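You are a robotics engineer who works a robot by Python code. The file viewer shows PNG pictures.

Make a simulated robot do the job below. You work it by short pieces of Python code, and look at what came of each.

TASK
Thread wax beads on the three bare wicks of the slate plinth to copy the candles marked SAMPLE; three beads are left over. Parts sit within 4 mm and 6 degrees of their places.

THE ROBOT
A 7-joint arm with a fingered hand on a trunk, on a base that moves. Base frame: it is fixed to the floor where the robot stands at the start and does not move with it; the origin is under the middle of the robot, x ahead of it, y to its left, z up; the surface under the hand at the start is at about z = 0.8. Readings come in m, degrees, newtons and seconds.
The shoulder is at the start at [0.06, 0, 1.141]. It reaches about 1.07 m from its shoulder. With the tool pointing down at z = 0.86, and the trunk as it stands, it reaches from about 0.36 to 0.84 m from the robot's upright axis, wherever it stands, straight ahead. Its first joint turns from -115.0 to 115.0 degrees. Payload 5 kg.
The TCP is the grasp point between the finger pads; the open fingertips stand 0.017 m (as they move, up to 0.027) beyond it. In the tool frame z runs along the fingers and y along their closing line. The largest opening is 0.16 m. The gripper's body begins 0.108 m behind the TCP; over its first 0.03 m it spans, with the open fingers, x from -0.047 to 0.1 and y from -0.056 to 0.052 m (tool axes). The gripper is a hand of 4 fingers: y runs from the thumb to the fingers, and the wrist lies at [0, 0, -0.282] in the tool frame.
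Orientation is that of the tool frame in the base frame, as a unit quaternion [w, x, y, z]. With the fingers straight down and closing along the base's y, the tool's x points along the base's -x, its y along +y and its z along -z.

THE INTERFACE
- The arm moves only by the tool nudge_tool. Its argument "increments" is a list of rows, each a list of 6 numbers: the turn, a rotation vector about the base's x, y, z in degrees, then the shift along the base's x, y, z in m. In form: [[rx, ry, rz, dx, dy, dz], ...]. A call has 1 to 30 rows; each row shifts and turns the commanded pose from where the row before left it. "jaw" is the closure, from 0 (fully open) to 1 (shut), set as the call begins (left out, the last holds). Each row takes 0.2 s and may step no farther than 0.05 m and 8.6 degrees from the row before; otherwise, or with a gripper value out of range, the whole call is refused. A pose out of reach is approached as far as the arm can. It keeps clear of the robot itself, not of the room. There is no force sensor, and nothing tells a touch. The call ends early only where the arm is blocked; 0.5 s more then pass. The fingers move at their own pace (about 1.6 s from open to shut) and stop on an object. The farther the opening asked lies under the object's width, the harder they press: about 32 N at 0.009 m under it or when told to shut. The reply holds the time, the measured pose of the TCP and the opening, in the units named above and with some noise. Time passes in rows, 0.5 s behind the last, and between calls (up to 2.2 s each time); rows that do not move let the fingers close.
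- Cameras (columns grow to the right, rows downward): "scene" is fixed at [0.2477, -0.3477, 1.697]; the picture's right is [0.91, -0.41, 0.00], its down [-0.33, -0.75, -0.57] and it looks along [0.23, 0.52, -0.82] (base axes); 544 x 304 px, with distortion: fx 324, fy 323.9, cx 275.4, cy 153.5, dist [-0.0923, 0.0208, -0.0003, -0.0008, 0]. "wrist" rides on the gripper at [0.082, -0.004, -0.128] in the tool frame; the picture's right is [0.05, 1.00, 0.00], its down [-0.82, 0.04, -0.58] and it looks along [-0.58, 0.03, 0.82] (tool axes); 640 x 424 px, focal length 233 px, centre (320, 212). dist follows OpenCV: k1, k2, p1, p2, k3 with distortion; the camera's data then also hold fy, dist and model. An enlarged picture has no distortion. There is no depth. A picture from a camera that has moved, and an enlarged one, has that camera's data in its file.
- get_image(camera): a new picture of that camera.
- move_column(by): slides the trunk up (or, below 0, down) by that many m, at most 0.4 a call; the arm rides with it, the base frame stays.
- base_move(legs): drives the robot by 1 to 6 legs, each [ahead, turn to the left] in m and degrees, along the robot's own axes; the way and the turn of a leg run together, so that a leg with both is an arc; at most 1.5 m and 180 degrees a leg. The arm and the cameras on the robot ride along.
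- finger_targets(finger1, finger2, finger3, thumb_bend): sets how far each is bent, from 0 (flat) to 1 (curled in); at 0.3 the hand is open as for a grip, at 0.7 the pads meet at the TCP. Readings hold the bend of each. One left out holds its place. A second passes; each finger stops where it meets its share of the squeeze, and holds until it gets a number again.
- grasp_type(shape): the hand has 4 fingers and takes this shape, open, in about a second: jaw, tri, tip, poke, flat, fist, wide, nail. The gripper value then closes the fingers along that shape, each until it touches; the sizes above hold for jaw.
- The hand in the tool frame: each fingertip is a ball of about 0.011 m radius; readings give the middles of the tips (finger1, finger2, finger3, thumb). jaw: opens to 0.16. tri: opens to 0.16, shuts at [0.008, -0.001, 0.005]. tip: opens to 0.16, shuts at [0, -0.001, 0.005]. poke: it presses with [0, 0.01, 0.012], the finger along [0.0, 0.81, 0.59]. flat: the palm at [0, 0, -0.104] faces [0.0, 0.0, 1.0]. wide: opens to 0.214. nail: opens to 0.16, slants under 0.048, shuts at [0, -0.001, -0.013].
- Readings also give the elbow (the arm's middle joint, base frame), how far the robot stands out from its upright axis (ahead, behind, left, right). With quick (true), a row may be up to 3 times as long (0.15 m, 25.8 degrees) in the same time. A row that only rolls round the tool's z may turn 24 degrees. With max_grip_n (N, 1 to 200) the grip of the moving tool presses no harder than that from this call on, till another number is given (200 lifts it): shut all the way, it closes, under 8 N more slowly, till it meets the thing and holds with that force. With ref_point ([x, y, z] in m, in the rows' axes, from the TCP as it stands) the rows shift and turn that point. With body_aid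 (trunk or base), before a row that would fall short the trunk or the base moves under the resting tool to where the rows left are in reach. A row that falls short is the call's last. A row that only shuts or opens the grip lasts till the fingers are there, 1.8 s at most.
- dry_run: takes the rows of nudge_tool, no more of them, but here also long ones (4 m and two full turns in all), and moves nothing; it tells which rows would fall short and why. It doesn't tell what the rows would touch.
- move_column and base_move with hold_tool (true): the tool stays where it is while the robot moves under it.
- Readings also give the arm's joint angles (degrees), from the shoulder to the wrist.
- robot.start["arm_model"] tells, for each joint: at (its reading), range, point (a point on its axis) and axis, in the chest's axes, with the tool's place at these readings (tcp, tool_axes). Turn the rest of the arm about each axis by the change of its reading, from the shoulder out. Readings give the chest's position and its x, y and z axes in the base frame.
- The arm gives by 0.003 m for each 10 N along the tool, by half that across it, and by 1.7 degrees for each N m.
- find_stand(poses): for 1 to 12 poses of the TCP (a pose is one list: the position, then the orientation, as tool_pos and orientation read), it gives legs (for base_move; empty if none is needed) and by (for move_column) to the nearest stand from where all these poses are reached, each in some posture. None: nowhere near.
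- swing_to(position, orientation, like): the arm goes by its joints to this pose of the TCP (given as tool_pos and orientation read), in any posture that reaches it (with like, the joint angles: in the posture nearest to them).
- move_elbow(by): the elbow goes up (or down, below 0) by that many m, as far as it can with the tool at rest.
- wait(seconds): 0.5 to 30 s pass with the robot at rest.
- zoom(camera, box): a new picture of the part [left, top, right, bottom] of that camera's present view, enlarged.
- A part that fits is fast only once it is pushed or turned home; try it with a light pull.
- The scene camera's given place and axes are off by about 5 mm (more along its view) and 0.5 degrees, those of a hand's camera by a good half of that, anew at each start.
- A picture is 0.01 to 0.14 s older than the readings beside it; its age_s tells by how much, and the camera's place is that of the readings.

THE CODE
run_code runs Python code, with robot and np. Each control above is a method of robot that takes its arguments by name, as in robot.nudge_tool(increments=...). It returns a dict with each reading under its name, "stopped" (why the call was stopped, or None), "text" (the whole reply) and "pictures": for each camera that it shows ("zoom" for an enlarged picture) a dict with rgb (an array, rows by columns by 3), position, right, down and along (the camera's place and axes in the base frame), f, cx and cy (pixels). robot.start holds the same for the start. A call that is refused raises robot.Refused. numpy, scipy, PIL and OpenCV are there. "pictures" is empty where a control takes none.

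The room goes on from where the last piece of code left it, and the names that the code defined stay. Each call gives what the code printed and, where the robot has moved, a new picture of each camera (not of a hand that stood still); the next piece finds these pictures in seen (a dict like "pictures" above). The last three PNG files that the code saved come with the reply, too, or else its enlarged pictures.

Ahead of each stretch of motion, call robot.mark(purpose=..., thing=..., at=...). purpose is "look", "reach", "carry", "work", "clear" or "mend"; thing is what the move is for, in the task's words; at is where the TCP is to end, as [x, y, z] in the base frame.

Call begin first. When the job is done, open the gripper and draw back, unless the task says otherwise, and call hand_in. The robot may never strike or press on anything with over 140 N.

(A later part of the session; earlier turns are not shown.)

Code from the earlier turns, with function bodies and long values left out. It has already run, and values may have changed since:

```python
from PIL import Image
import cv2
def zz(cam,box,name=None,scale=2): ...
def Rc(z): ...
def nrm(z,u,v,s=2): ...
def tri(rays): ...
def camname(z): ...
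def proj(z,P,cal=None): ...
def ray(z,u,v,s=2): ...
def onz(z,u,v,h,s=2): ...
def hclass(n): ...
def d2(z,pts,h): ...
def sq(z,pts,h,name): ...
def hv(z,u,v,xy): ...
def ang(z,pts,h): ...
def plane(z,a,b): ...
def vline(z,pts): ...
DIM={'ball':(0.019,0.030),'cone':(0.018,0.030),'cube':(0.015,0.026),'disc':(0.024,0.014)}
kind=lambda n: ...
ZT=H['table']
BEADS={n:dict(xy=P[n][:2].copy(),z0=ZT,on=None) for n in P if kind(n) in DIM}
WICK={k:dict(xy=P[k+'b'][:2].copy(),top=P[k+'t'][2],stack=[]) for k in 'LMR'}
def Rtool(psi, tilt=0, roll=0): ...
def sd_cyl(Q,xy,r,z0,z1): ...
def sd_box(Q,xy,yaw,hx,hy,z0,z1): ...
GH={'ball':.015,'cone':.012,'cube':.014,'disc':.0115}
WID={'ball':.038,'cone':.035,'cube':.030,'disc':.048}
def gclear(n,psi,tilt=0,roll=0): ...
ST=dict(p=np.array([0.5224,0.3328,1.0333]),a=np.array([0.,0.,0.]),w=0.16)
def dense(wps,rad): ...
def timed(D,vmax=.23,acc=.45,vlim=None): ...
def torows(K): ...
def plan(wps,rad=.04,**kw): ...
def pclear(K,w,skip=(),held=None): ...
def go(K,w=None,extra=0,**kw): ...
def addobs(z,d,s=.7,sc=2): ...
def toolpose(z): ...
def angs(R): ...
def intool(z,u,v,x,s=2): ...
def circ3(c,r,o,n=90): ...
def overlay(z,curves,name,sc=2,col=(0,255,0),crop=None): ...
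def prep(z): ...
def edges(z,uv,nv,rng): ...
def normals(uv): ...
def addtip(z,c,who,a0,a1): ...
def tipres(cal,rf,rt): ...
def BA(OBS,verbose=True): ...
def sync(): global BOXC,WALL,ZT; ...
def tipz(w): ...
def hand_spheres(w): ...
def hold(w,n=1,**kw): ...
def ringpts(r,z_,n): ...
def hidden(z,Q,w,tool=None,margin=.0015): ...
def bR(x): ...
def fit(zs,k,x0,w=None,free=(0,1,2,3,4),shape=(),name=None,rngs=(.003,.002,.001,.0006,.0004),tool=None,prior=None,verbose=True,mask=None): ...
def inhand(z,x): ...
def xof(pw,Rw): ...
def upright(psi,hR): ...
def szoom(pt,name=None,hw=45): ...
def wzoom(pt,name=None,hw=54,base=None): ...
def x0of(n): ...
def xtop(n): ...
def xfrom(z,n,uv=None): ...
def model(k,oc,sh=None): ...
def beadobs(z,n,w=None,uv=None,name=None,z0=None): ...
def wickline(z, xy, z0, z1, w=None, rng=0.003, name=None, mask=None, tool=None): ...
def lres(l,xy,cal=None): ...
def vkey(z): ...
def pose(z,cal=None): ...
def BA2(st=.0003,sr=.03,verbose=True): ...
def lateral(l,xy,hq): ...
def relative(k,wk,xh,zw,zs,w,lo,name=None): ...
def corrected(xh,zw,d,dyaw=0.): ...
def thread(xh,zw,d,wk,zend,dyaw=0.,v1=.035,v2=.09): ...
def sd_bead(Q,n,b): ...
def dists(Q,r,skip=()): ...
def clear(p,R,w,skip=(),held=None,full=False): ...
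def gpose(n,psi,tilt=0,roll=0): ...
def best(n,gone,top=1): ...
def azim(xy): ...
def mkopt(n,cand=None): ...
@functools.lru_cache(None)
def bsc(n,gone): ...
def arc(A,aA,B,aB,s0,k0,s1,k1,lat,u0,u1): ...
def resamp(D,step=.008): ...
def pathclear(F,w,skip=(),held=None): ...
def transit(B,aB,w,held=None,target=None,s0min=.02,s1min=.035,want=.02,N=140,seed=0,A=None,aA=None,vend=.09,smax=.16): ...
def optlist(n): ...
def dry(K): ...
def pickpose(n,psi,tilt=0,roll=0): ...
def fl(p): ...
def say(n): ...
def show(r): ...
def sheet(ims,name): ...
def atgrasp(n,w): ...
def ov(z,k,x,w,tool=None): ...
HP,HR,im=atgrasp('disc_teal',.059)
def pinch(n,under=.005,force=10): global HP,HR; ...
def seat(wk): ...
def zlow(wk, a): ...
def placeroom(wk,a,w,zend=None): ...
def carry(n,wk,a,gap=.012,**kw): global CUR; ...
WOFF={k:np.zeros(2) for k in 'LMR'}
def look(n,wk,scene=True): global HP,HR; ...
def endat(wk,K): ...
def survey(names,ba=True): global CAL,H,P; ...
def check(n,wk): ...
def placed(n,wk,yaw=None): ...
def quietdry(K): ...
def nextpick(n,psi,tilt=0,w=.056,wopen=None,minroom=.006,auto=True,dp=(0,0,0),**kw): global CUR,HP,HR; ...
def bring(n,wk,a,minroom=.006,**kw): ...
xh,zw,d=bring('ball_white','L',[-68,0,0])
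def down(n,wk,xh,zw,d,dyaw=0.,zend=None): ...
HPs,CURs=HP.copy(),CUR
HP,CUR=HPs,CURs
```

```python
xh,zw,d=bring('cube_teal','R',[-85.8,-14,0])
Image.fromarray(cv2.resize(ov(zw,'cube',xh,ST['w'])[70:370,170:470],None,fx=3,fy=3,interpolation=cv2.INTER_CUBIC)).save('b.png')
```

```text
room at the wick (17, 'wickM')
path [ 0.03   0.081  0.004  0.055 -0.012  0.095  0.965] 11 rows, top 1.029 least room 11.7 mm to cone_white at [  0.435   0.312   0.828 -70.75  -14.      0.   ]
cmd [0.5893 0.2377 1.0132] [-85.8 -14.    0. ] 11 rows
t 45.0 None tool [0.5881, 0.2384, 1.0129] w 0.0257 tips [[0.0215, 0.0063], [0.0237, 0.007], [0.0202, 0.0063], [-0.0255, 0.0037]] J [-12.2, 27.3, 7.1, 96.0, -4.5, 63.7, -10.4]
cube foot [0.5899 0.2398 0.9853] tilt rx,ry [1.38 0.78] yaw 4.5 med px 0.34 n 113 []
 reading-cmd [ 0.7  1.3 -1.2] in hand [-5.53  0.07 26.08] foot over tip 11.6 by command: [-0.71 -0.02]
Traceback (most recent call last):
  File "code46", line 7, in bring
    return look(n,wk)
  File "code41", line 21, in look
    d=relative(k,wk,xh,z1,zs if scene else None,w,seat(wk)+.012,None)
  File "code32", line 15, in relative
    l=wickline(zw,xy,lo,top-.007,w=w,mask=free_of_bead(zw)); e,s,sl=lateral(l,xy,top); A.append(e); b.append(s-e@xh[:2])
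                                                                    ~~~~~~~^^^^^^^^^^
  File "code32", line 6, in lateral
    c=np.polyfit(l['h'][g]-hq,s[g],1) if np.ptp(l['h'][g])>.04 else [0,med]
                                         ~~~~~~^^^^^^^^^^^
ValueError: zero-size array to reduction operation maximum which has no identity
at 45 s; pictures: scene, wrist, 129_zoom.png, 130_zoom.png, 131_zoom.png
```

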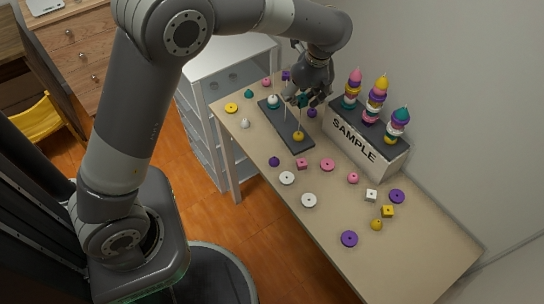

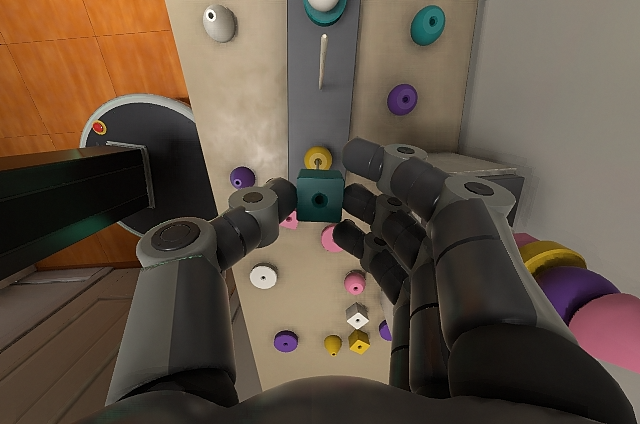

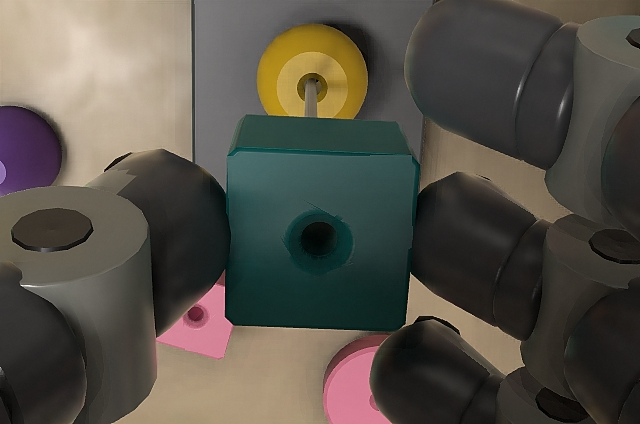

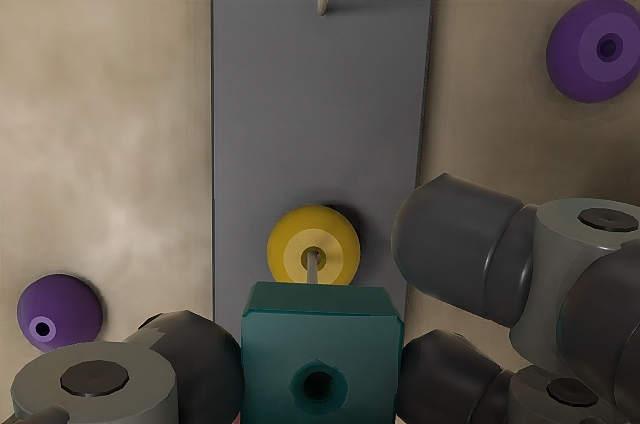

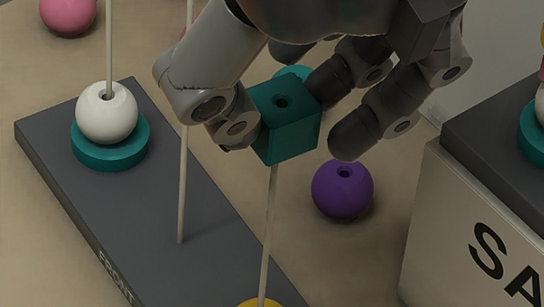

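```python
def hullmask(z,k,x,pad=4):
    rr,hh=DIM[k]
    if k=='cube': B=np.array([[a*rr,b*rr,c] for a in(-1,1) for b in(-1,1) for c in(0,hh)])
    else: B=np.r_[model(k,bR(x).T@(pose(z)[0]-x[:3]))[0],ringpts(rr if k!='ball' else .0117,0,24)[0]]
    hl=cv2.convexHull(proj(z,x[:3]+B@bR(x).T).astype(np.float32))
    return lambda Q:np.array([cv2.pointPolygonTest(hl,(float(u),float(v)),True)<-pad for u,v in proj(z,Q)])
def relative(k,wk,xh,zw,zs,w,lo,name=None):
    xy=WICK[wk]['xy']; top=WICK[wk]['top']; A=[];b=[]
    l=wickline(zw,xy,lo,top-.007,w=w,mask=hullmask(zw,k,xh,3)); d=xy-xh[:2]
    if len(l['h'])>=4:
        e,s,sl=lateral(l,xy,top); A.append(e); b.append(s-e@xh[:2])
        print(' wrist: wick-bead %.2f mm along'%(b[-1]*1e3),e,'(map %.2f)'%(e@d*1e3),'n',len(l['h']),'dia %.1f'%l['dia'])
    if zs is not None:
        tool=toolpose(zw); xs,_=fit(zs,k,xh,w=w,free=(0,1),tool=tool,rngs=(.003,.0015,.001),verbose=False)
        if k=='cube': print(' scene lean',np.degrees(fit(zs,k,xs,w=w,free=(0,1,3,4,5),tool=tool,rngs=(.001,.001),verbose=False)[0][3:]).round(1))
        l2=wickline(zs,xy,lo,top-.007,w=w,tool=tool,mask=hullmask(zs,k,xs,3))
        if len(l2['h'])>=4:
            e,s,sl=lateral(l2,xy,top); A.append(e); b.append(s-e@xs[:2])
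            print(' scene: wick-bead %.2f mm along'%(b[-1]*1e3),e,'(map %.2f)'%(e@d*1e3),'n',len(l2['h']),'dia %.1f'%l2['dia'],'bead shift',((xs-xh)[:2]*1e3).round(1))
    A=np.array(A).reshape(-1,2); d2=np.linalg.lstsq(np.r_[A/.12,np.eye(2)/.8],np.r_[np.array(b)/.12,d/.8],rcond=None)[0]
    print(' =>',(d2*1e3).round(2),'map:',(d*1e3).round(2),'lines',len(b)); return d2
def look(n,wk,scene=True):
    global HP,HR
    k=kind(n); w=ST['w']; z2=zz('wrist',[266,158,374,229]); z1=zz('wrist',[240,105,400,211]); tp,tR=toolpose(z2)
    xh,_=fit(z2,k,xof(tp+tR@HP,tR@HR),w=w,free=(0,1,2,3,4,5) if k=='cube' else (0,1,2,3,4)) if k!='disc' else fit(z2:=zz('wrist',[255,145,385,231]),k,xof(tp+tR@HP,tR@HR),w=w)
    HP,HR=inhand(z2,xh); zs=szoom(xh[:3]-[0,0,.015]); fc=ST['p']+Rtool(*ST['a'])@HP
    print(' reading-cmd',((tp-ST['p'])*1e3).round(1),'in hand',(HP*1e3).round(2),'foot over tip %.1f'%((fc[2]-WICK[wk]['top'])*1e3))
    ims=[ov(z2,k,xh,w),zs['rgb']]
    if scene: ims[1]=ov(zs,k,fit(zs,k,xh,w=w,free=(0,1),tool=(tp,tR),rngs=(.003,.0015,.001),verbose=False)[0],w,(tp,tR))
    sheet(ims,'a.png')
    d=relative(k,wk,xh,z1,zs if scene else None,w,seat(wk)+.004,None)
    print(' wick in the command frame - map',((fc[:2]+d-WICK[wk]['xy'])*1e3).round(2))
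    return xh,z2,d
xh,zw,d=look('cube_teal','R')
```

```text
cube foot [0.5898 0.24   0.9866] tilt rx,ry [0.2  0.56] yaw 4.4 med px 0.2 n 113 []
 reading-cmd [ 0.7  1.3 -1.2] in hand [-5.03 -0.04 24.83] foot over tip 12.9
 wrist: wick-bead -0.89 mm along [0.9927 0.121 ] (map -1.39) n 16 dia 3.5
 scene lean [0.5 0.7 4.2]
 scene: wick-bead 0.23 mm along [-0.8615  0.5078] (map 0.36) n 34 dia 3.6 bead shift [-0.1  0.1]
 => [-0.8  -0.94] map: [-1.24 -1.39] lines 2
 wick in the command frame - map [-0.22 -0.75]
at 45 s; pictures: a.png
```

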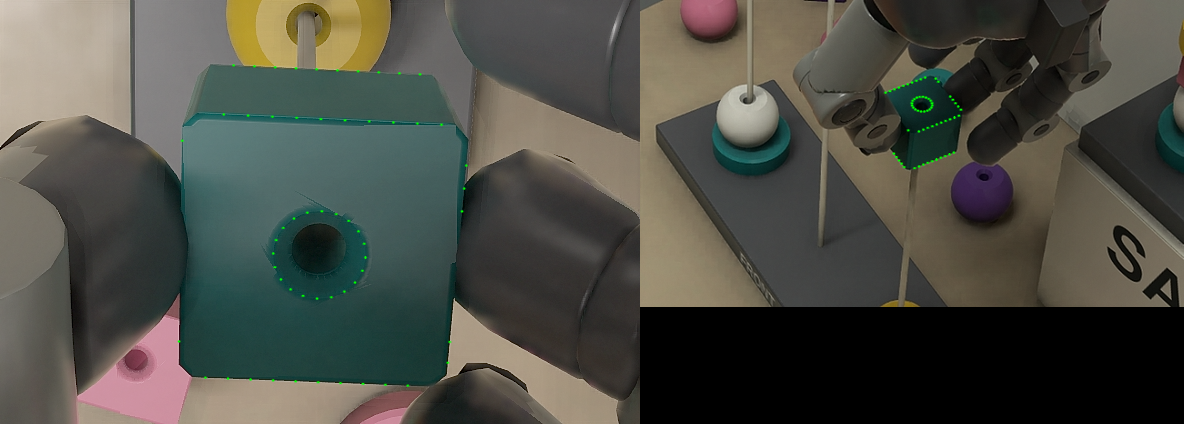

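```python
WOFF['R']=np.array([-.0003,-.0006]); WOFF['L']=np.array([-.0003,-.001]); WOFF['M']=np.array([-.0003,-.0008])
x=down('cube_teal','R',xh,zw,d,dyaw=.5,zend=.875)
placed('cube_teal','R'); optlist('disc_white1'); optlist('disc_white2')
```

```text
room 16.6 wickM
cmd [0.5882 0.2369 0.875 ] [-85.1651 -13.7613  -0.5622] 12 rows
t 47.9 None tool [0.5879, 0.2375, 0.875] w 0.0257 tips [[0.0215, 0.0063], [0.0237, 0.007], [0.0202, 0.0063], [-0.0267, 0.0041]] J [-11.8, 38.5, 7.9, 100.9, 1.8, 44.1, -8.8]
moved in the pinch (mm) [-0.46  0.21  1.23] lean [ 1.1 -0.4] yaw 5.1 foot over seat 1.3
disc_white1 tilt 0 -225:1 -220:4 -215:8 -210:13 -205:11 -200:9 -195:9 -190:7 -185:5 -180:5 -175:4 -170:4 -165:5 -160:5 -155:6 -150:9 -145:11 -140:9 -135:9 -130:6 -125:1 20:1 60:1 65:4 70:8 75:12
disc_white2 tilt 0 -260:42 -255:46 -250:51 -245:55 -240:59 -235:59 -230:57 -225:53 -220:50 -215:45 -210:41 -205:36 -200:32 -195:28 -190:25 -185:22 -180:21 -175:20 -170:20 -165:20 -160:20 -155:20 -150:20 -145:21 -140:23 -135:26 -130:30 -125:34 -120:38 -115:43 -110:47 -105:51 -100:54 -95:50 -90:48 -85:47 -80:47 -75:47 -70:44 -65:40 -60:36 -55:32 -50:29 -45:25 -40:21 -35:18 -30:14 -25:11 -20:9 -15:9 -10:9 -5:10 0:12 5:14 10:15 15:15 20:15 25:15 30:13 35:11 40:9 45:9 50:9 55:10 60:12
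at 48 s; pictures: scene, wrist, a.png
```

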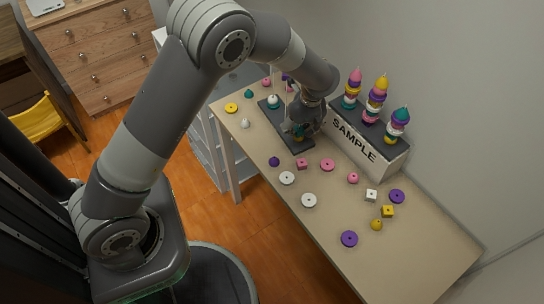

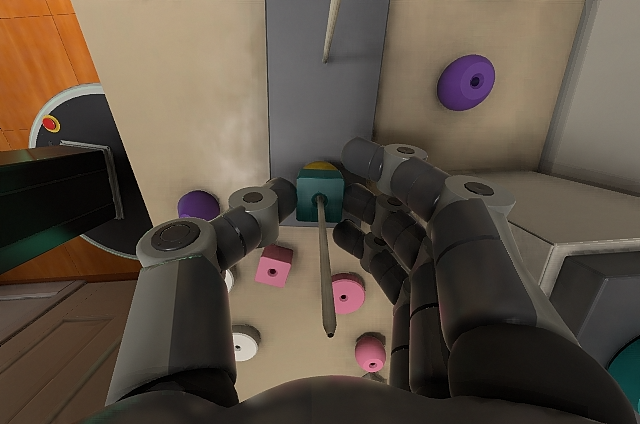

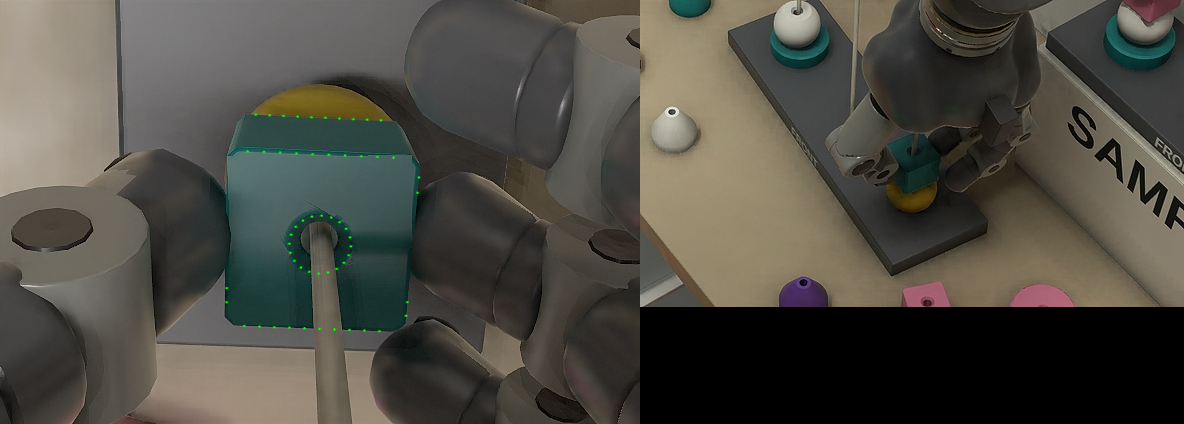

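```python
GZ=dict(disc=.0185,cone=.0183)
nextpick('disc_white2',-60,w=.059)
```

```text
path [0.03  0.035 0.03  0.038 0.014 0.074 1.   ] 11 rows, top 0.917 least room 8.0 mm to wickR at [  0.588   0.237   0.875 -85.165 -13.761  -0.562]
t 49.3 None tool [0.5884, 0.2372, 0.875] w 0.0591 tips [[0.0385, 0.006], [0.0399, 0.0063], [0.0386, 0.0056], [-0.0415, 0.0032]] J [-11.8, 38.6, 7.9, 100.8, 1.7, 44.1, -8.8]
cmd [0.5201 0.0199 0.8201] [-60.   0.   0.] 11 rows
t 51.9 None tool [0.5194, 0.0204, 0.819] w 0.0593 tips [[0.0393, 0.006], [0.0399, 0.0063], [0.0403, 0.0059], [-0.0415, 0.0032]] J [0.5, 34.5, 3.5, 119.6, -11.9, 30.0, -31.4]
bead in the open hand (mm) [-0.09 -0.64 17.58] foot at (command frame) [0.5196 0.0195 0.8025] map [0.5197 0.0197] yaw 0.0
t 53.4 None tool [0.5194, 0.0204, 0.8195] w 0.0416 tips [[0.03, 0.0063], [0.0334, 0.0071], [0.0286, 0.0061], [-0.0318, 0.0042]] J [0.5, 34.5, 3.5, 119.6, -11.9, 29.9, -31.4]
held at (mm) [-0.15  2.14 17.63] lean about tool x,y [ 1.44 -0.01] yaw -0.0
at 53 s; pictures: scene, wrist, a.png
```

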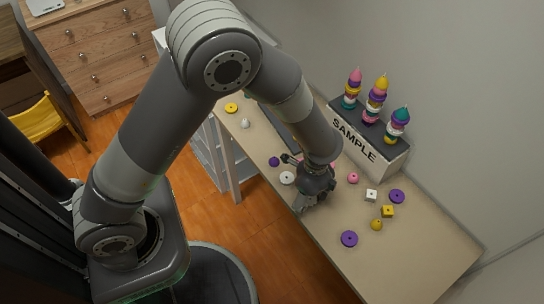

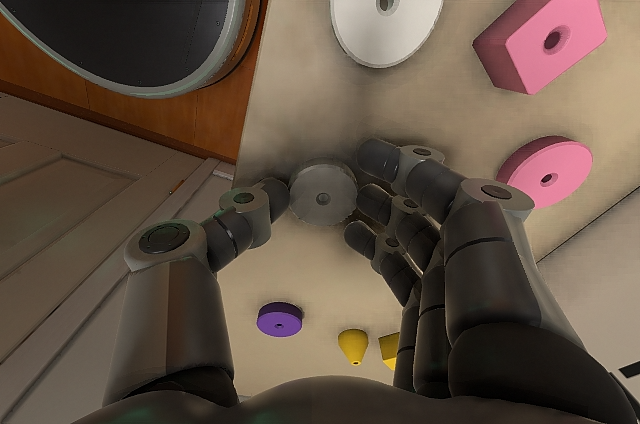

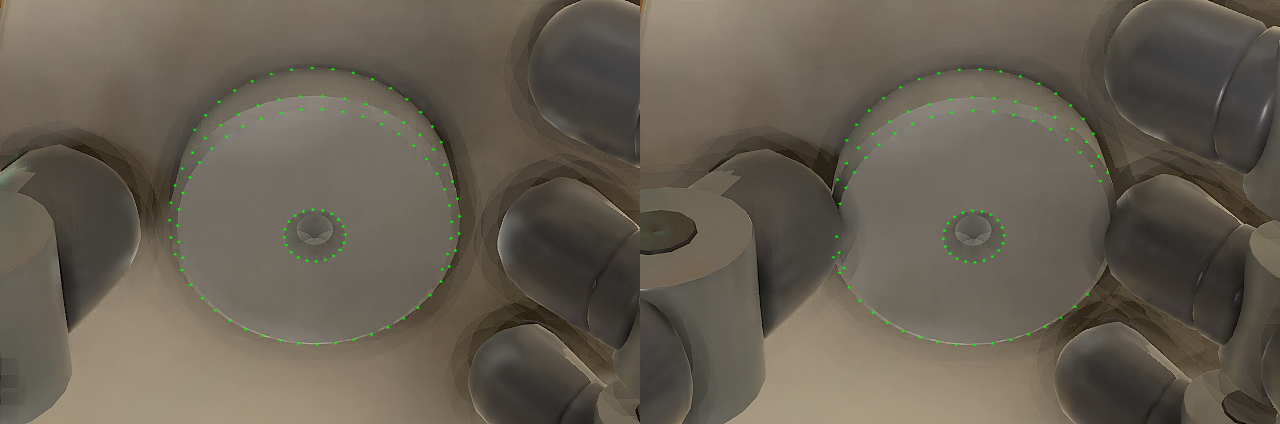

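```python
xh,zw,d=bring('disc_white2','R',[-55,0,-1])
```

```text
room at the wick (14, 'box')
path [0.033 0.061 0.004 0.054 0.    0.06  0.832] 12 rows, top 1.020 least room 13.0 mm to wickR at [  0.587   0.238   1.006 -55.      0.     -1.   ]
cmd [0.5874 0.2376 1.0056] [-55.   0.  -1.] 12 rows
t 56.2 None tool [0.5848, 0.2387, 1.0047] w 0.042 tips [[0.0324, 0.0067], [0.0332, 0.0066], [0.0315, 0.006], [-0.0344, 0.0045]] J [-17.4, 28.7, 9.0, 93.7, -23.2, 66.9, -25.1]
disc foot [0.5868 0.239  0.9856] tilt rx,ry [ 0.48 -0.78] yaw 4.8 med px 0.13 n 176 []
 reading-cmd [-1.7  1.  -1.1] in hand [-0.31  0.77 18.86] foot over tip 11.8
 wrist: wick-bead 0.26 mm along [0.7575 0.6529] (map 1.11) n 19 dia 3.7
 scene: wick-bead -0.58 mm along [-0.8615  0.5078] (map -1.73) n 35 dia 3.5 bead shift [1.6 0.3]
 => [ 0.56 -0.23] map: [ 1.79 -0.37] lines 2
 wick in the command frame - map [ 0.46 -0.88]
at 56 s; pictures: scene, wrist, a.png
```

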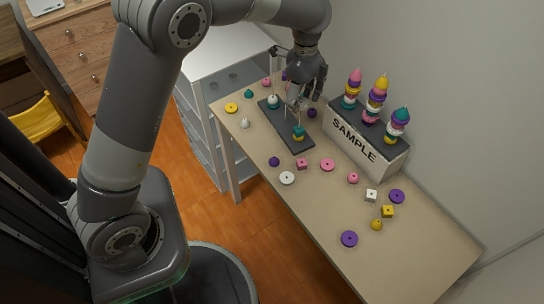

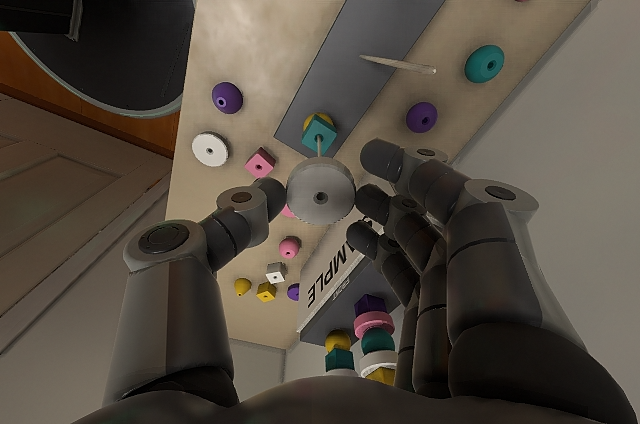

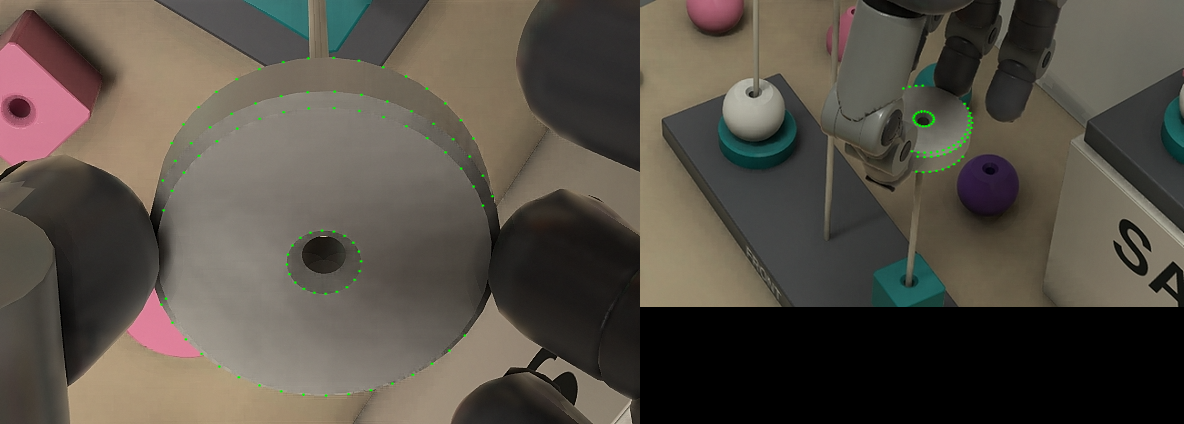

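```python
def zlow(wk,a): return max(seat(wk)+.0023-(Rtool(*a)@HP)[2],WICK[wk]['top']-.095)
x=down('disc_white2','R',xh,zw,d)
placed('disc_white2','R'); optlist('ball_pink1')
```

```text
room 13.2 box
cmd [0.5882 0.2375 0.8942] [-55.0004  -0.0543  -0.0904] 10 rows
t 58.6 None tool [0.5868, 0.2377, 0.8933] w 0.042 tips [[0.0324, 0.0067], [0.0332, 0.0066], [0.0315, 0.006], [-0.0344, 0.0045]] J [-17.8, 38.1, 8.4, 96.6, -20.9, 53.0, -19.6]
moved in the pinch (mm) [-0.   -0.04  0.11] lean [ 0.3 -0.1] yaw 4.9 foot over seat 2.2
ball_pink1 tilt 0 -220:6 -215:7 -210:10 -205:10 -200:11 -195:12 -190:14 -185:16 -180:17 -175:17 -170:15 -165:12 -160:11 -155:11 -150:11 -145:10 -140:10 -135:6 -130:2 -110:1 -105:4 -100:5 -95:5 -90:4 -85:5 -80:5 -75:4 -70:1 -45:4 -40:8 -35:13 -30:16 -25:14 -20:13 -15:13 -10:13 -5:14 0:15 5:18 10:21 15:19 20:17 25:15 30:13 35:13 40:13 45:13 50:15 55:14 60:13 65:10 70:7 75:6 80:7 85:9 90:9 95:10 100:9
ball_pink1 tilt 10 -220:7 -215:6 -210:6 -205:6 -200:7 -195:10 -190:13 -185:15 -180:13 -175:11 -170:11 -165:9 -160:8 -155:9 -150:12 -145:13 -140:9 -135:5 -105:4 -100:4 -95:5 -90:5 -85:6 -80:8 -75:6 -70:6 -65:4 -60:4 -55:5 -50:7 -45:9 -40:12 -35:11 -30:9 -25:8 -20:8 -15:8 -10:9 -5:11 0:14 5:17 10:20 15:20 20:18 25:17 30:17 35:17 40:18 45:18 50:15 55:13 60:10 65:6 90:9 95:10 100:8
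ball_pink1 tilt -10 -220:3 -215:4 -210:7 -205:11 -200:13 -195:16 -190:17 -185:16 -180:16 -175:15 -170:12 -165:10 -160:8 -155:7 -150:6 -145:6 -140:6 -135:7 -130:6 -125:4 -120:4 -115:4 -110:6 -105:7 -100:7 -95:6 -90:5 -85:5 -80:5 -75:5 -70:1 -45:2 -40:6 -35:10 -30:15 -25:19 -20:18 -15:17 -10:17 -5:17 0:18 5:19 10:21 15:19 20:15 25:12 30:10 35:9 40:8 45:8 50:9 55:10 60:12 65:15 70:11 75:8 80:9 85:10 90:10 95:11 100:11
at 59 s; pictures: scene, wrist, a.png
```

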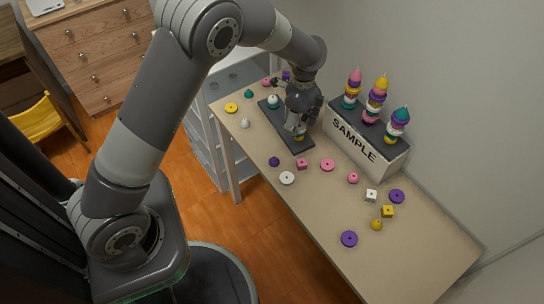

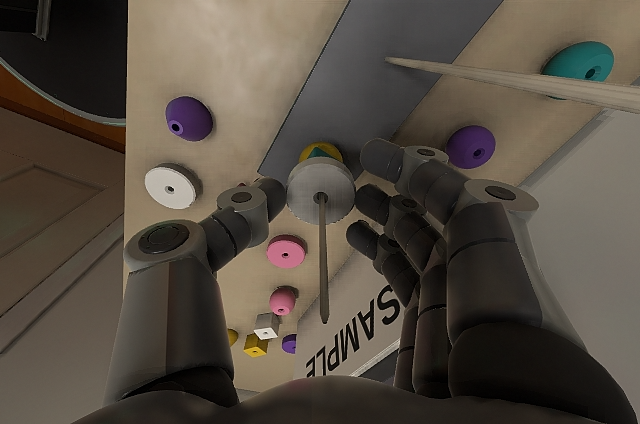

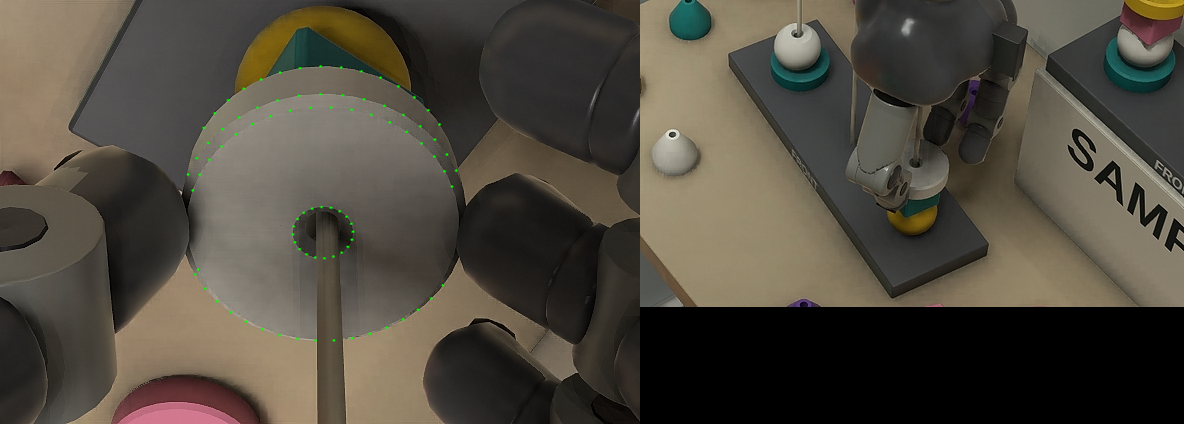

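```python
pB,aB=pickpose('ball_pink1',-29); D=clear(pB+np.outer([0,.015,.03,.05,.08,.12],[0,0,1]),Rtool(*aB),.057,skip=('ball_pink1',),full=True); print(sorted((round(v*1e3),k) for k,v in D.items())[:4])
GH['ball']=.0165
nextpick('ball_pink1',-29,w=.057)
```

```text
[(15, 'shelf'), (18, 'cube_purple'), (24, 'plinth'), (34, 'cone_teal')]
path [ 0.09   0.081  0.046  0.098 -0.07   0.076  0.773] 16 rows, top 1.014 least room 3.1 mm to disc_white2 at [  0.588   0.238   0.894 -55.     -0.054  -0.09 ]
Traceback (most recent call last):
  File "code56", line 4, in <module>
    nextpick('ball_pink1',-29,w=.057)
    ~~~~~~~~^^^^^^^^^^^^^^^^^^^^^^^^^
  File "code45", line 11, in nextpick
    assert pathclear(resamp(K,.005),w,(n,))[0].min()>minroom and len(K)<=31 and quietdry(K)
           ^^^^^^^^^^^^^^^^^^^^^^^^^^^^^^^^^^^^^^^^^^^^^^^^^^^^^^^^^^^^^^^^^^^^^^^^^^^^^^^^
AssertionError
at 59 s; pictures: none, as the robot has not moved
```

```python
def nextpick(n,psi,tilt=0,w=.056,wopen=None,minroom=.006,auto=True,dp=(0,0,0),**kw):
    global HP,HR,CUR
    prev=CUR; pB,aB=pickpose(n,psi,tilt); pB=pB+dp
    K=transit(pB,aB,w,target=n,s0min=.03,s1min=.03,**kw); F=resamp(K,.005); c,ks=pathclear(F,w,(n,prev)); print('room apart from the bead let go %.1f'%(c.min()*1e3),ks[c.argmin()])
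    assert c.min()>minroom and pathclear(F,w,(n,))[0].min()>.002 and len(K)<=31 and quietdry(K)
    robot.mark(purpose='clear',thing=say(prev),at=fl(ST['p'])); hold(wopen or w)
    robot.mark(purpose='reach',thing=say(n),at=fl(pB)); go(K,w=w if wopen else None); CUR=n
    HP,HR,im=atgrasp(n,w); ims=[im]; c=HP+HR[:,2]*(-.005+HP[2])
    if auto and abs(c[0])<.003 and abs(c[1])<.003: ims.append(pinch(n))
    else: print('NOT PINCHED',c)
    sheet(ims,'a.png')
nextpick('ball_pink1',-29,w=.058)
```

```text
path [ 0.09   0.081  0.046  0.098 -0.07   0.076  0.773] 16 rows, top 1.014 least room 3.6 mm to disc_white2 at [  0.588   0.238   0.894 -55.     -0.054  -0.09 ]
room apart from the bead let go 12.2 box
t 60.0 None tool [0.587, 0.2379, 0.8937] w 0.0589 tips [[0.0392, 0.0066], [0.0389, 0.0062], [0.0389, 0.005], [-0.0414, 0.0038]] J [-17.8, 38.0, 8.4, 96.7, -20.9, 53.0, -19.7]
cmd [0.5986 0.5398 0.8231] [-29.   0.   0.] 16 rows
t 63.6 None tool [0.5974, 0.5412, 0.8237] w 0.0594 tips [[0.0392, 0.0066], [0.0389, 0.0062], [0.0389, 0.005], [-0.0414, 0.0038]] J [-41.4, 74.1, 11.5, 37.6, -35.1, 81.6, -35.3]
bead in the open hand (mm) [-1.35 -2.02 21.31] foot at (command frame) [0.5988 0.5374 0.8018] map [0.5983 0.5394] yaw 0.0
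t 65.3 None tool [0.5985, 0.5403, 0.8221] w 0.0327 tips [[0.0238, 0.0057], [0.0298, 0.007], [0.0238, 0.0058], [-0.0276, 0.003]] J [-41.4, 74.2, 11.5, 37.5, -35.2, 81.7, -35.3]
held at (mm) [-0.77  8.16 18.36] lean about tool x,y [-25.79  -2.19] yaw 0.1
at 65 s; pictures: scene, wrist, a.png
```

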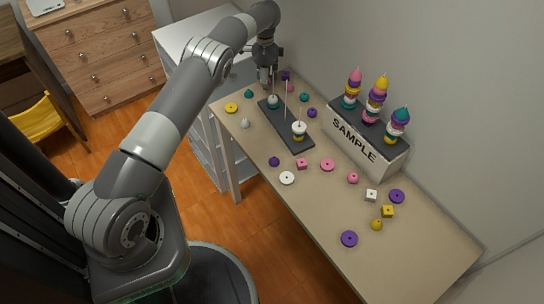

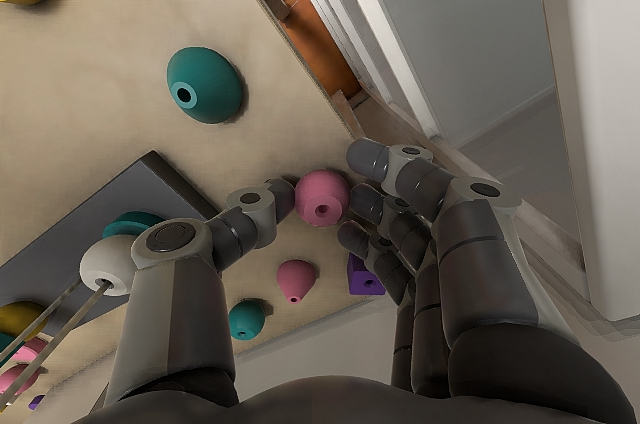

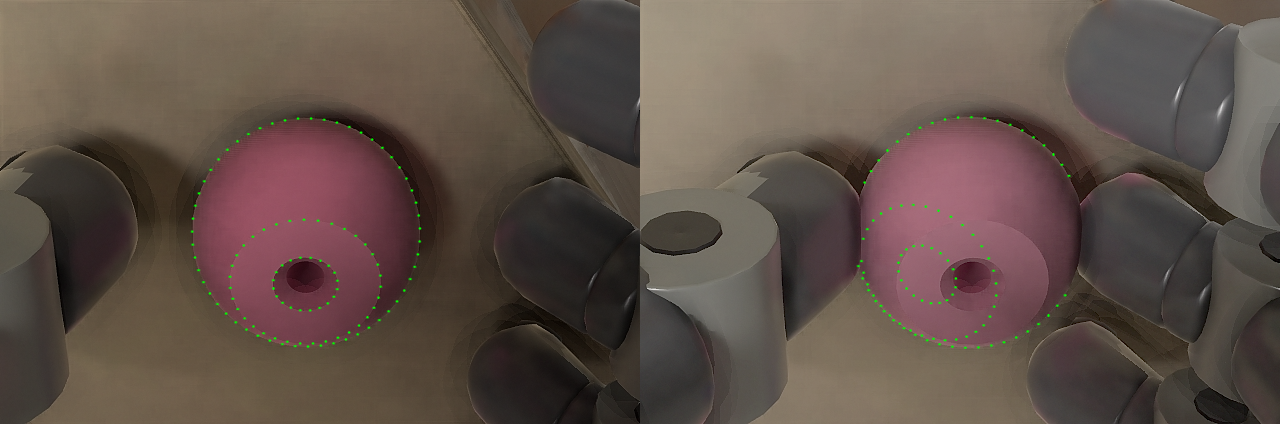

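```python
def infit(z,k,x0,w,verbose=False):
    x,_=fit(z,k,x0,w=w,free=(0,1),rngs=(.003,.002,.0015),verbose=False)
    return fit(z,k,x,w=w,free=(0,1,2,3,4,5) if k=='cube' else (0,1,2,3,4),rngs=(.0015,.001,.0006,.0004),verbose=verbose)[0]
def pinch(n,under=.005,force=10,move=True):
    global HP,HR
    k=kind(n); w=WID[k]-under
    if move: hold(w,max_grip_n=force)
    z=zz('wrist',[255,145,385,231]); tp,tR=toolpose(z); hp=HP.copy(); hp[1]=.0015
    x=infit(z,k,xof(tp+tR@hp,tR@HR),w)
    HP,HR=inhand(z,x); print('held at (mm)',(HP*1e3).round(2),'lean about tool x,y',np.degrees(tR.T@np.r_[x[3:5],0])[:2].round(2),'yaw',np.degrees(x[5]).round(1))
    return ov(z,k,x,w)
def look(n,wk,scene=True):
    global HP,HR
    k=kind(n); w=ST['w']; z2=zz('wrist',[255,145,385,231] if k=='disc' else [266,158,374,229]); z1=zz('wrist',[240,105,400,211]); tp,tR=toolpose(z2)
    xh=infit(z2,k,xof(tp+tR@HP,tR@HR),w,True)
    HP,HR=inhand(z2,xh); zs=szoom(xh[:3]-[0,0,.015]); fc=ST['p']+Rtool(*ST['a'])@HP
    print(' reading-cmd',((tp-ST['p'])*1e3).round(1),'in hand',(HP*1e3).round(2),'foot over tip %.1f'%((fc[2]-WICK[wk]['top'])*1e3))
    ims=[ov(z2,k,xh,w),zs['rgb']]
    if scene: ims[1]=ov(zs,k,fit(zs,k,xh,w=w,free=(0,1),tool=(tp,tR),rngs=(.003,.0015,.001),verbose=False)[0],w,(tp,tR))
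    sheet(ims,'a.png')
    d=relative(k,wk,xh,z1,zs if scene else None,w,seat(wk)+.004,None)
    print(' wick in the command frame - map',((fc[:2]+d-WICK[wk]['xy'])*1e3).round(2))
    return xh,z2,d
HP=np.array([-.0013,.0015,.0213]); HR=Rtool(*ST['a']).T
im=pinch('ball_pink1',move=False)
survey(['cone_teal','cone_pink'],ba=False)
xh,zw,d=bring('ball_pink1','R',[-55,0,-1])
```

```text
held at (mm) [-0.41  1.14 20.21] lean about tool x,y [ 2.01 -0.01] yaw -0.3
cone_teal seen - map [ 0.1 -0.7 -1.2] 0.0
cone_pink seen - map [ 0.7 -1.5 -1.4] 0.0
room at the wick (19, 'box')
path [0.043 0.185 0.004 0.093 0.009 0.102 0.789] 14 rows, top 1.056 least room 13.0 mm to wickR at [  0.588   0.238   1.008 -55.      0.     -1.   ]
cmd [0.588  0.2384 1.0082] [-55.   0.  -1.] 14 rows
t 68.6 None tool [0.5883, 0.2383, 1.0083] w 0.0323 tips [[0.0254, 0.0062], [0.028, 0.0073], [0.0268, 0.0054], [-0.0306, 0.0051]] J [-19.3, 28.8, 6.5, 93.0, -22.1, 67.7, -26.9]
ball foot [0.5882 0.2368 0.9856] tilt rx,ry [ 0.13 -0.65] yaw -26.0 med px 0.13 n 190 []
 reading-cmd [-0.5 -1.1 -0.9] in hand [-0.77 -0.   21.65] foot over tip 11.6
 wrist: wick-bead 0.30 mm along [0.7615 0.6482] (map 1.50) n 34 dia 3.6
 scene: wick-bead 1.32 mm along [-0.8615  0.5078] (map 0.60) n 34 dia 3.6 bead shift [1.3 0.8]
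 => [-0.72  1.35] map: [0.39 1.85] lines 2
 wick in the command frame - map [-0.51  0.67]
at 69 s; pictures: scene, wrist, a.png
```

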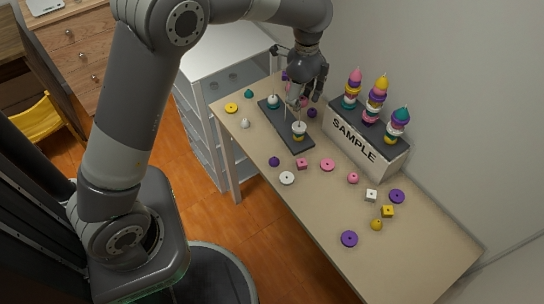

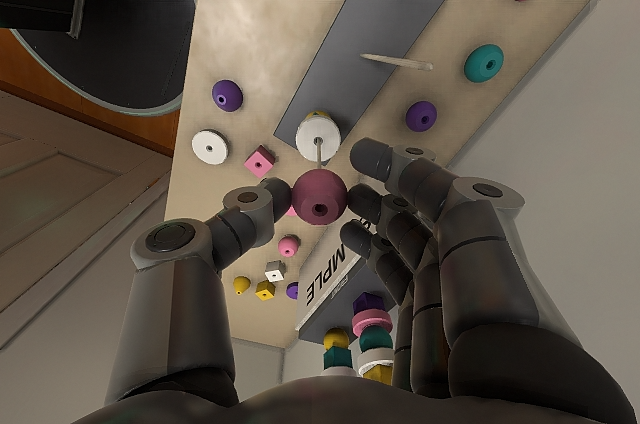

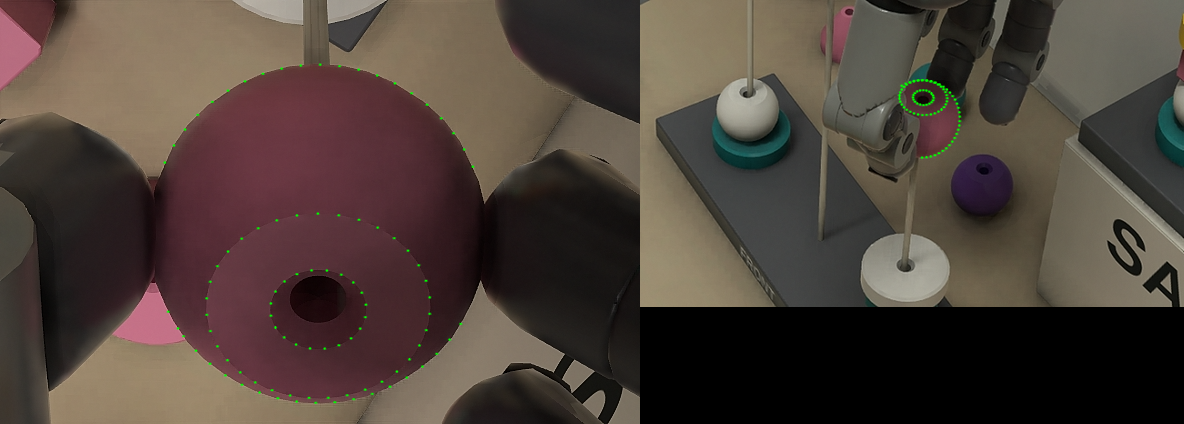

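```python
def blend(wk,d,f=.3):
    fc=ST['p']+Rtool(*ST['a'])@HP; return d*(1-f)+f*(WICK[wk]['xy']+WOFF[wk]-fc[:2])
def check(n,wk):
    k=kind(n); z=zz('wrist',[255,150,385,236]); tp,tR=toolpose(z); x=infit(z,k,xof(tp+tR@HP,tR@HR),ST['w']); hp,hR=inhand(z,x)
    print('moved in the pinch (mm)',((hp-HP)*1e3).round(2),'lean',np.degrees(x[3:5]).round(1),'yaw',np.degrees(x[5]).round(1),'foot over seat %.1f'%(((ST['p']+Rtool(*ST['a'])@hp)[2]-seat(wk))*1e3))
    sheet([ov(z,k,x,ST['w']),szoom(x[:3]+[0,0,.02],hw=60)['rgb']],'a.png'); return x
WOFF['R']=np.array([-.0001,-.0003])
x=down('ball_pink1','R',xh,zw,blend('R',d))
placed('ball_pink1','R'); optlist('disc_purple1')
```

```text
room 19.3 box
cmd [0.5877 0.2395 0.911 ] [-55.0014  -0.2606  -0.3927] 9 rows
t 70.7 None tool [0.5865, 0.2395, 0.9112] w 0.032 tips [[0.0254, 0.0062], [0.028, 0.0073], [0.0268, 0.0054], [-0.0306, 0.0051]] J [-19.4, 36.5, 6.5, 96.4, -19.1, 54.9, -22.0]
moved in the pinch (mm) [-0.72 -0.02  0.09] lean [0.4 0.2] yaw -25.8 foot over seat 2.2
disc_purple1 tilt 0 -265:23 -260:23 -255:23 -250:24 -245:26 -240:29 -235:32 -230:36 -225:40 -220:43 -215:47 -210:51 -205:55 -200:59 -195:63 -190:60 -185:55 -180:51 -175:47 -170:42 -165:38 -160:34 -155:31 -150:27 -145:23 -140:20 -135:18 -130:15 -125:11 -120:10 -115:10 -110:12 -105:14 -100:17 -95:18 -90:18 -85:18 -80:18 -75:17 -70:14 -65:12 -60:10 -55:10 -50:11 -45:15 -40:17 -35:20 -30:23 -25:27 -20:30 -15:34 -10:38 -5:42 0:47 5:51 10:55 15:60 20:63 25:59 30:55 35:51 40:47 45:43
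at 71 s; pictures: scene, wrist, a.png
```

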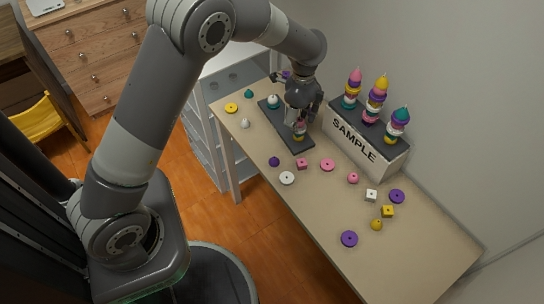

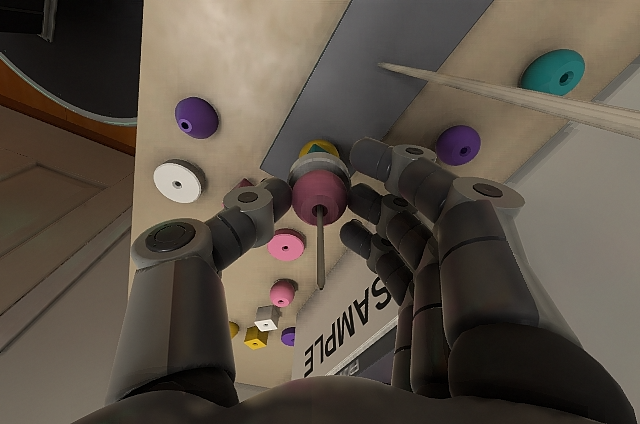

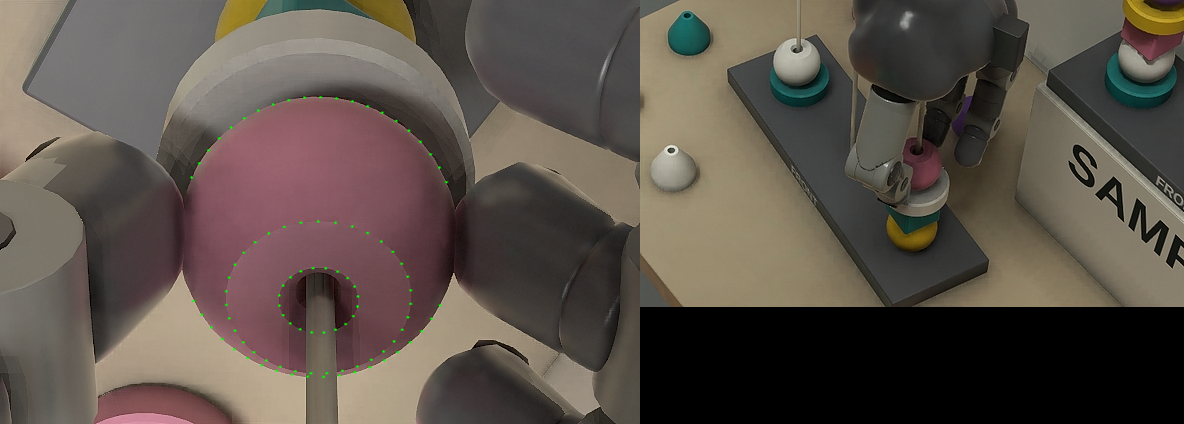

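```python
WOFF['R']=np.array([.0001,-.0006])
nextpick('disc_purple1',-40,w=.059)
print(ST['r']['robot x, y, heading'],ST['r']['chest position'])
```

```text
path [0.03  0.138 0.03  0.062 0.044 0.047 1.   ] 15 rows, top 0.994 least room 9.9 mm to ball_pink1 at [  0.588   0.239   0.911 -55.001  -0.261  -0.393]
room apart from the bead let go 13.3 disc_white2
t 72.0 None tool [0.5866, 0.2395, 0.9116] w 0.0579 tips [[0.0394, 0.006], [0.0396, 0.0062], [0.0396, 0.006], [-0.042, 0.0049]] J [-19.4, 36.4, 6.5, 96.4, -19.1, 54.9, -22.0]
cmd [ 0.5712 -0.1357  0.8201] [-40.   0.   0.] 15 rows
t 75.4 None tool [0.5715, -0.136, 0.8205] w 0.0579 tips [[0.0394, 0.006], [0.0396, 0.0062], [0.0396, 0.006], [-0.042, 0.0049]] J [19.0, 40.8, 5.0, 106.4, -15.6, 38.4, -70.5]
bead in the open hand (mm) [ 2.09 -0.48 16.85] foot at (command frame) [ 0.5693 -0.1348  0.8033] map [ 0.5709 -0.1361] yaw 0.0
t 76.7 None tool [0.5717, -0.1361, 0.8205] w 0.0445 tips [[0.0312, 0.0052], [0.0344, 0.0064], [0.0308, 0.0048], [-0.0313, 0.0027]] J [19.0, 40.7, 5.0, 106.4, -15.6, 38.3, -70.4]
held at (mm) [ 2.43  1.82 16.51] lean about tool x,y [ 0.87 -0.3 ] yaw 0.0
[0.0049, 0.0001, 0.0] [0.0003, -0.0002, 1.1415]
at 77 s; pictures: scene, wrist, a.png
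```

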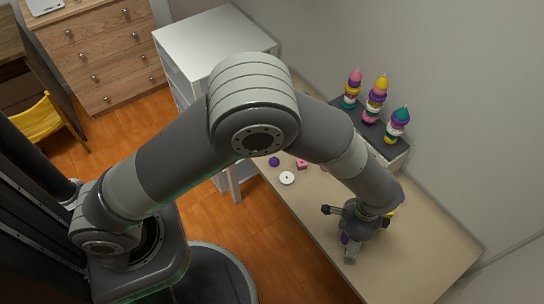

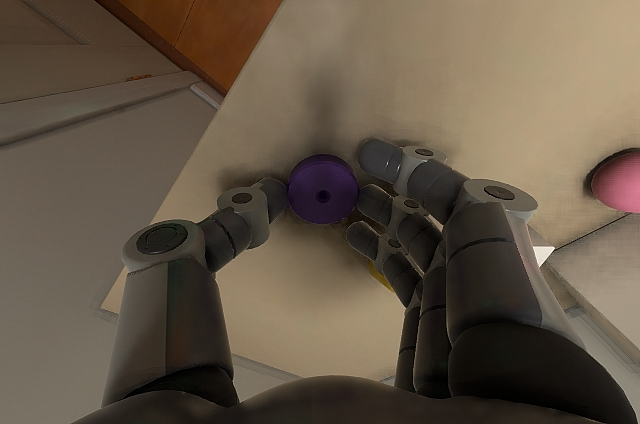

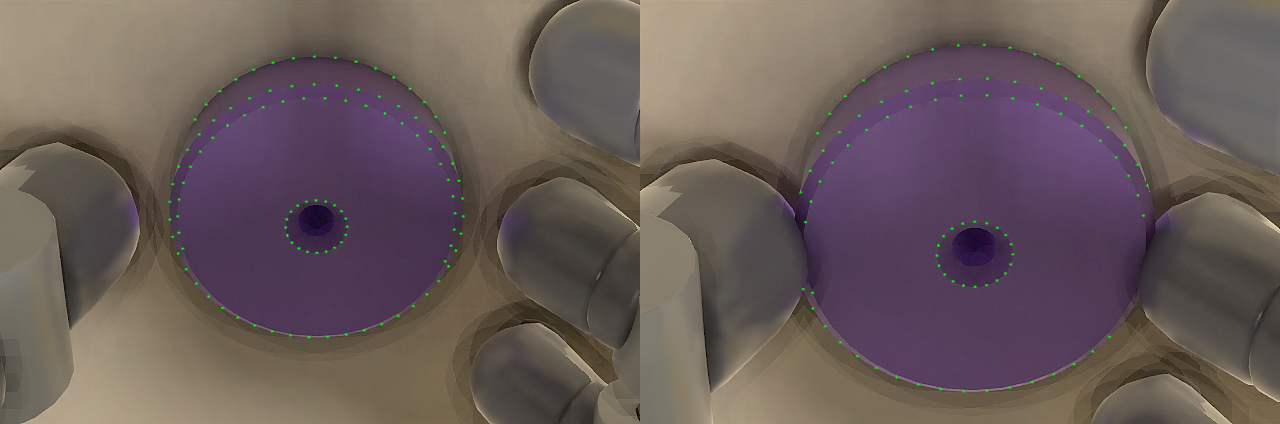

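```python
xh,zw,d=bring('disc_purple1','R',[-55,0,0])
```

```text
room at the wick (25, 'box')
path [ 0.03   0.053  0.004  0.051 -0.002  0.     0.848] 14 rows, top 1.018 least room 13.0 mm to wickR at [  0.59    0.236   1.004 -55.      0.      0.   ]
cmd [0.5898 0.2359 1.0045] [-55.   0.   0.] 14 rows
t 80.0 None tool [0.5887, 0.2362, 1.0055] w 0.0415 tips [[0.0296, 0.0068], [0.0344, 0.0064], [0.0303, 0.0052], [-0.0328, 0.0038]] J [-17.7, 29.7, 8.4, 92.0, -23.6, 69.0, -26.6]
disc foot [0.5892 0.239  0.9855] tilt rx,ry [-0.44 -0.49] yaw -15.1 med px 0.14 n 181 []
 reading-cmd [-0.7  0.2 -1.3] in hand [ 2.3   1.74 17.68] foot over tip 11.8
 scene: wick-bead 1.40 mm along [-0.8615  0.5078] (map 0.37) n 23 dia 3.5 bead shift [2.3 1.5]
 => [-1.49  0.18] map: [-0.62 -0.33] lines 1
 wick in the command frame - map [-0.16  0.29]
at 80 s; pictures: scene, wrist, a.png
```

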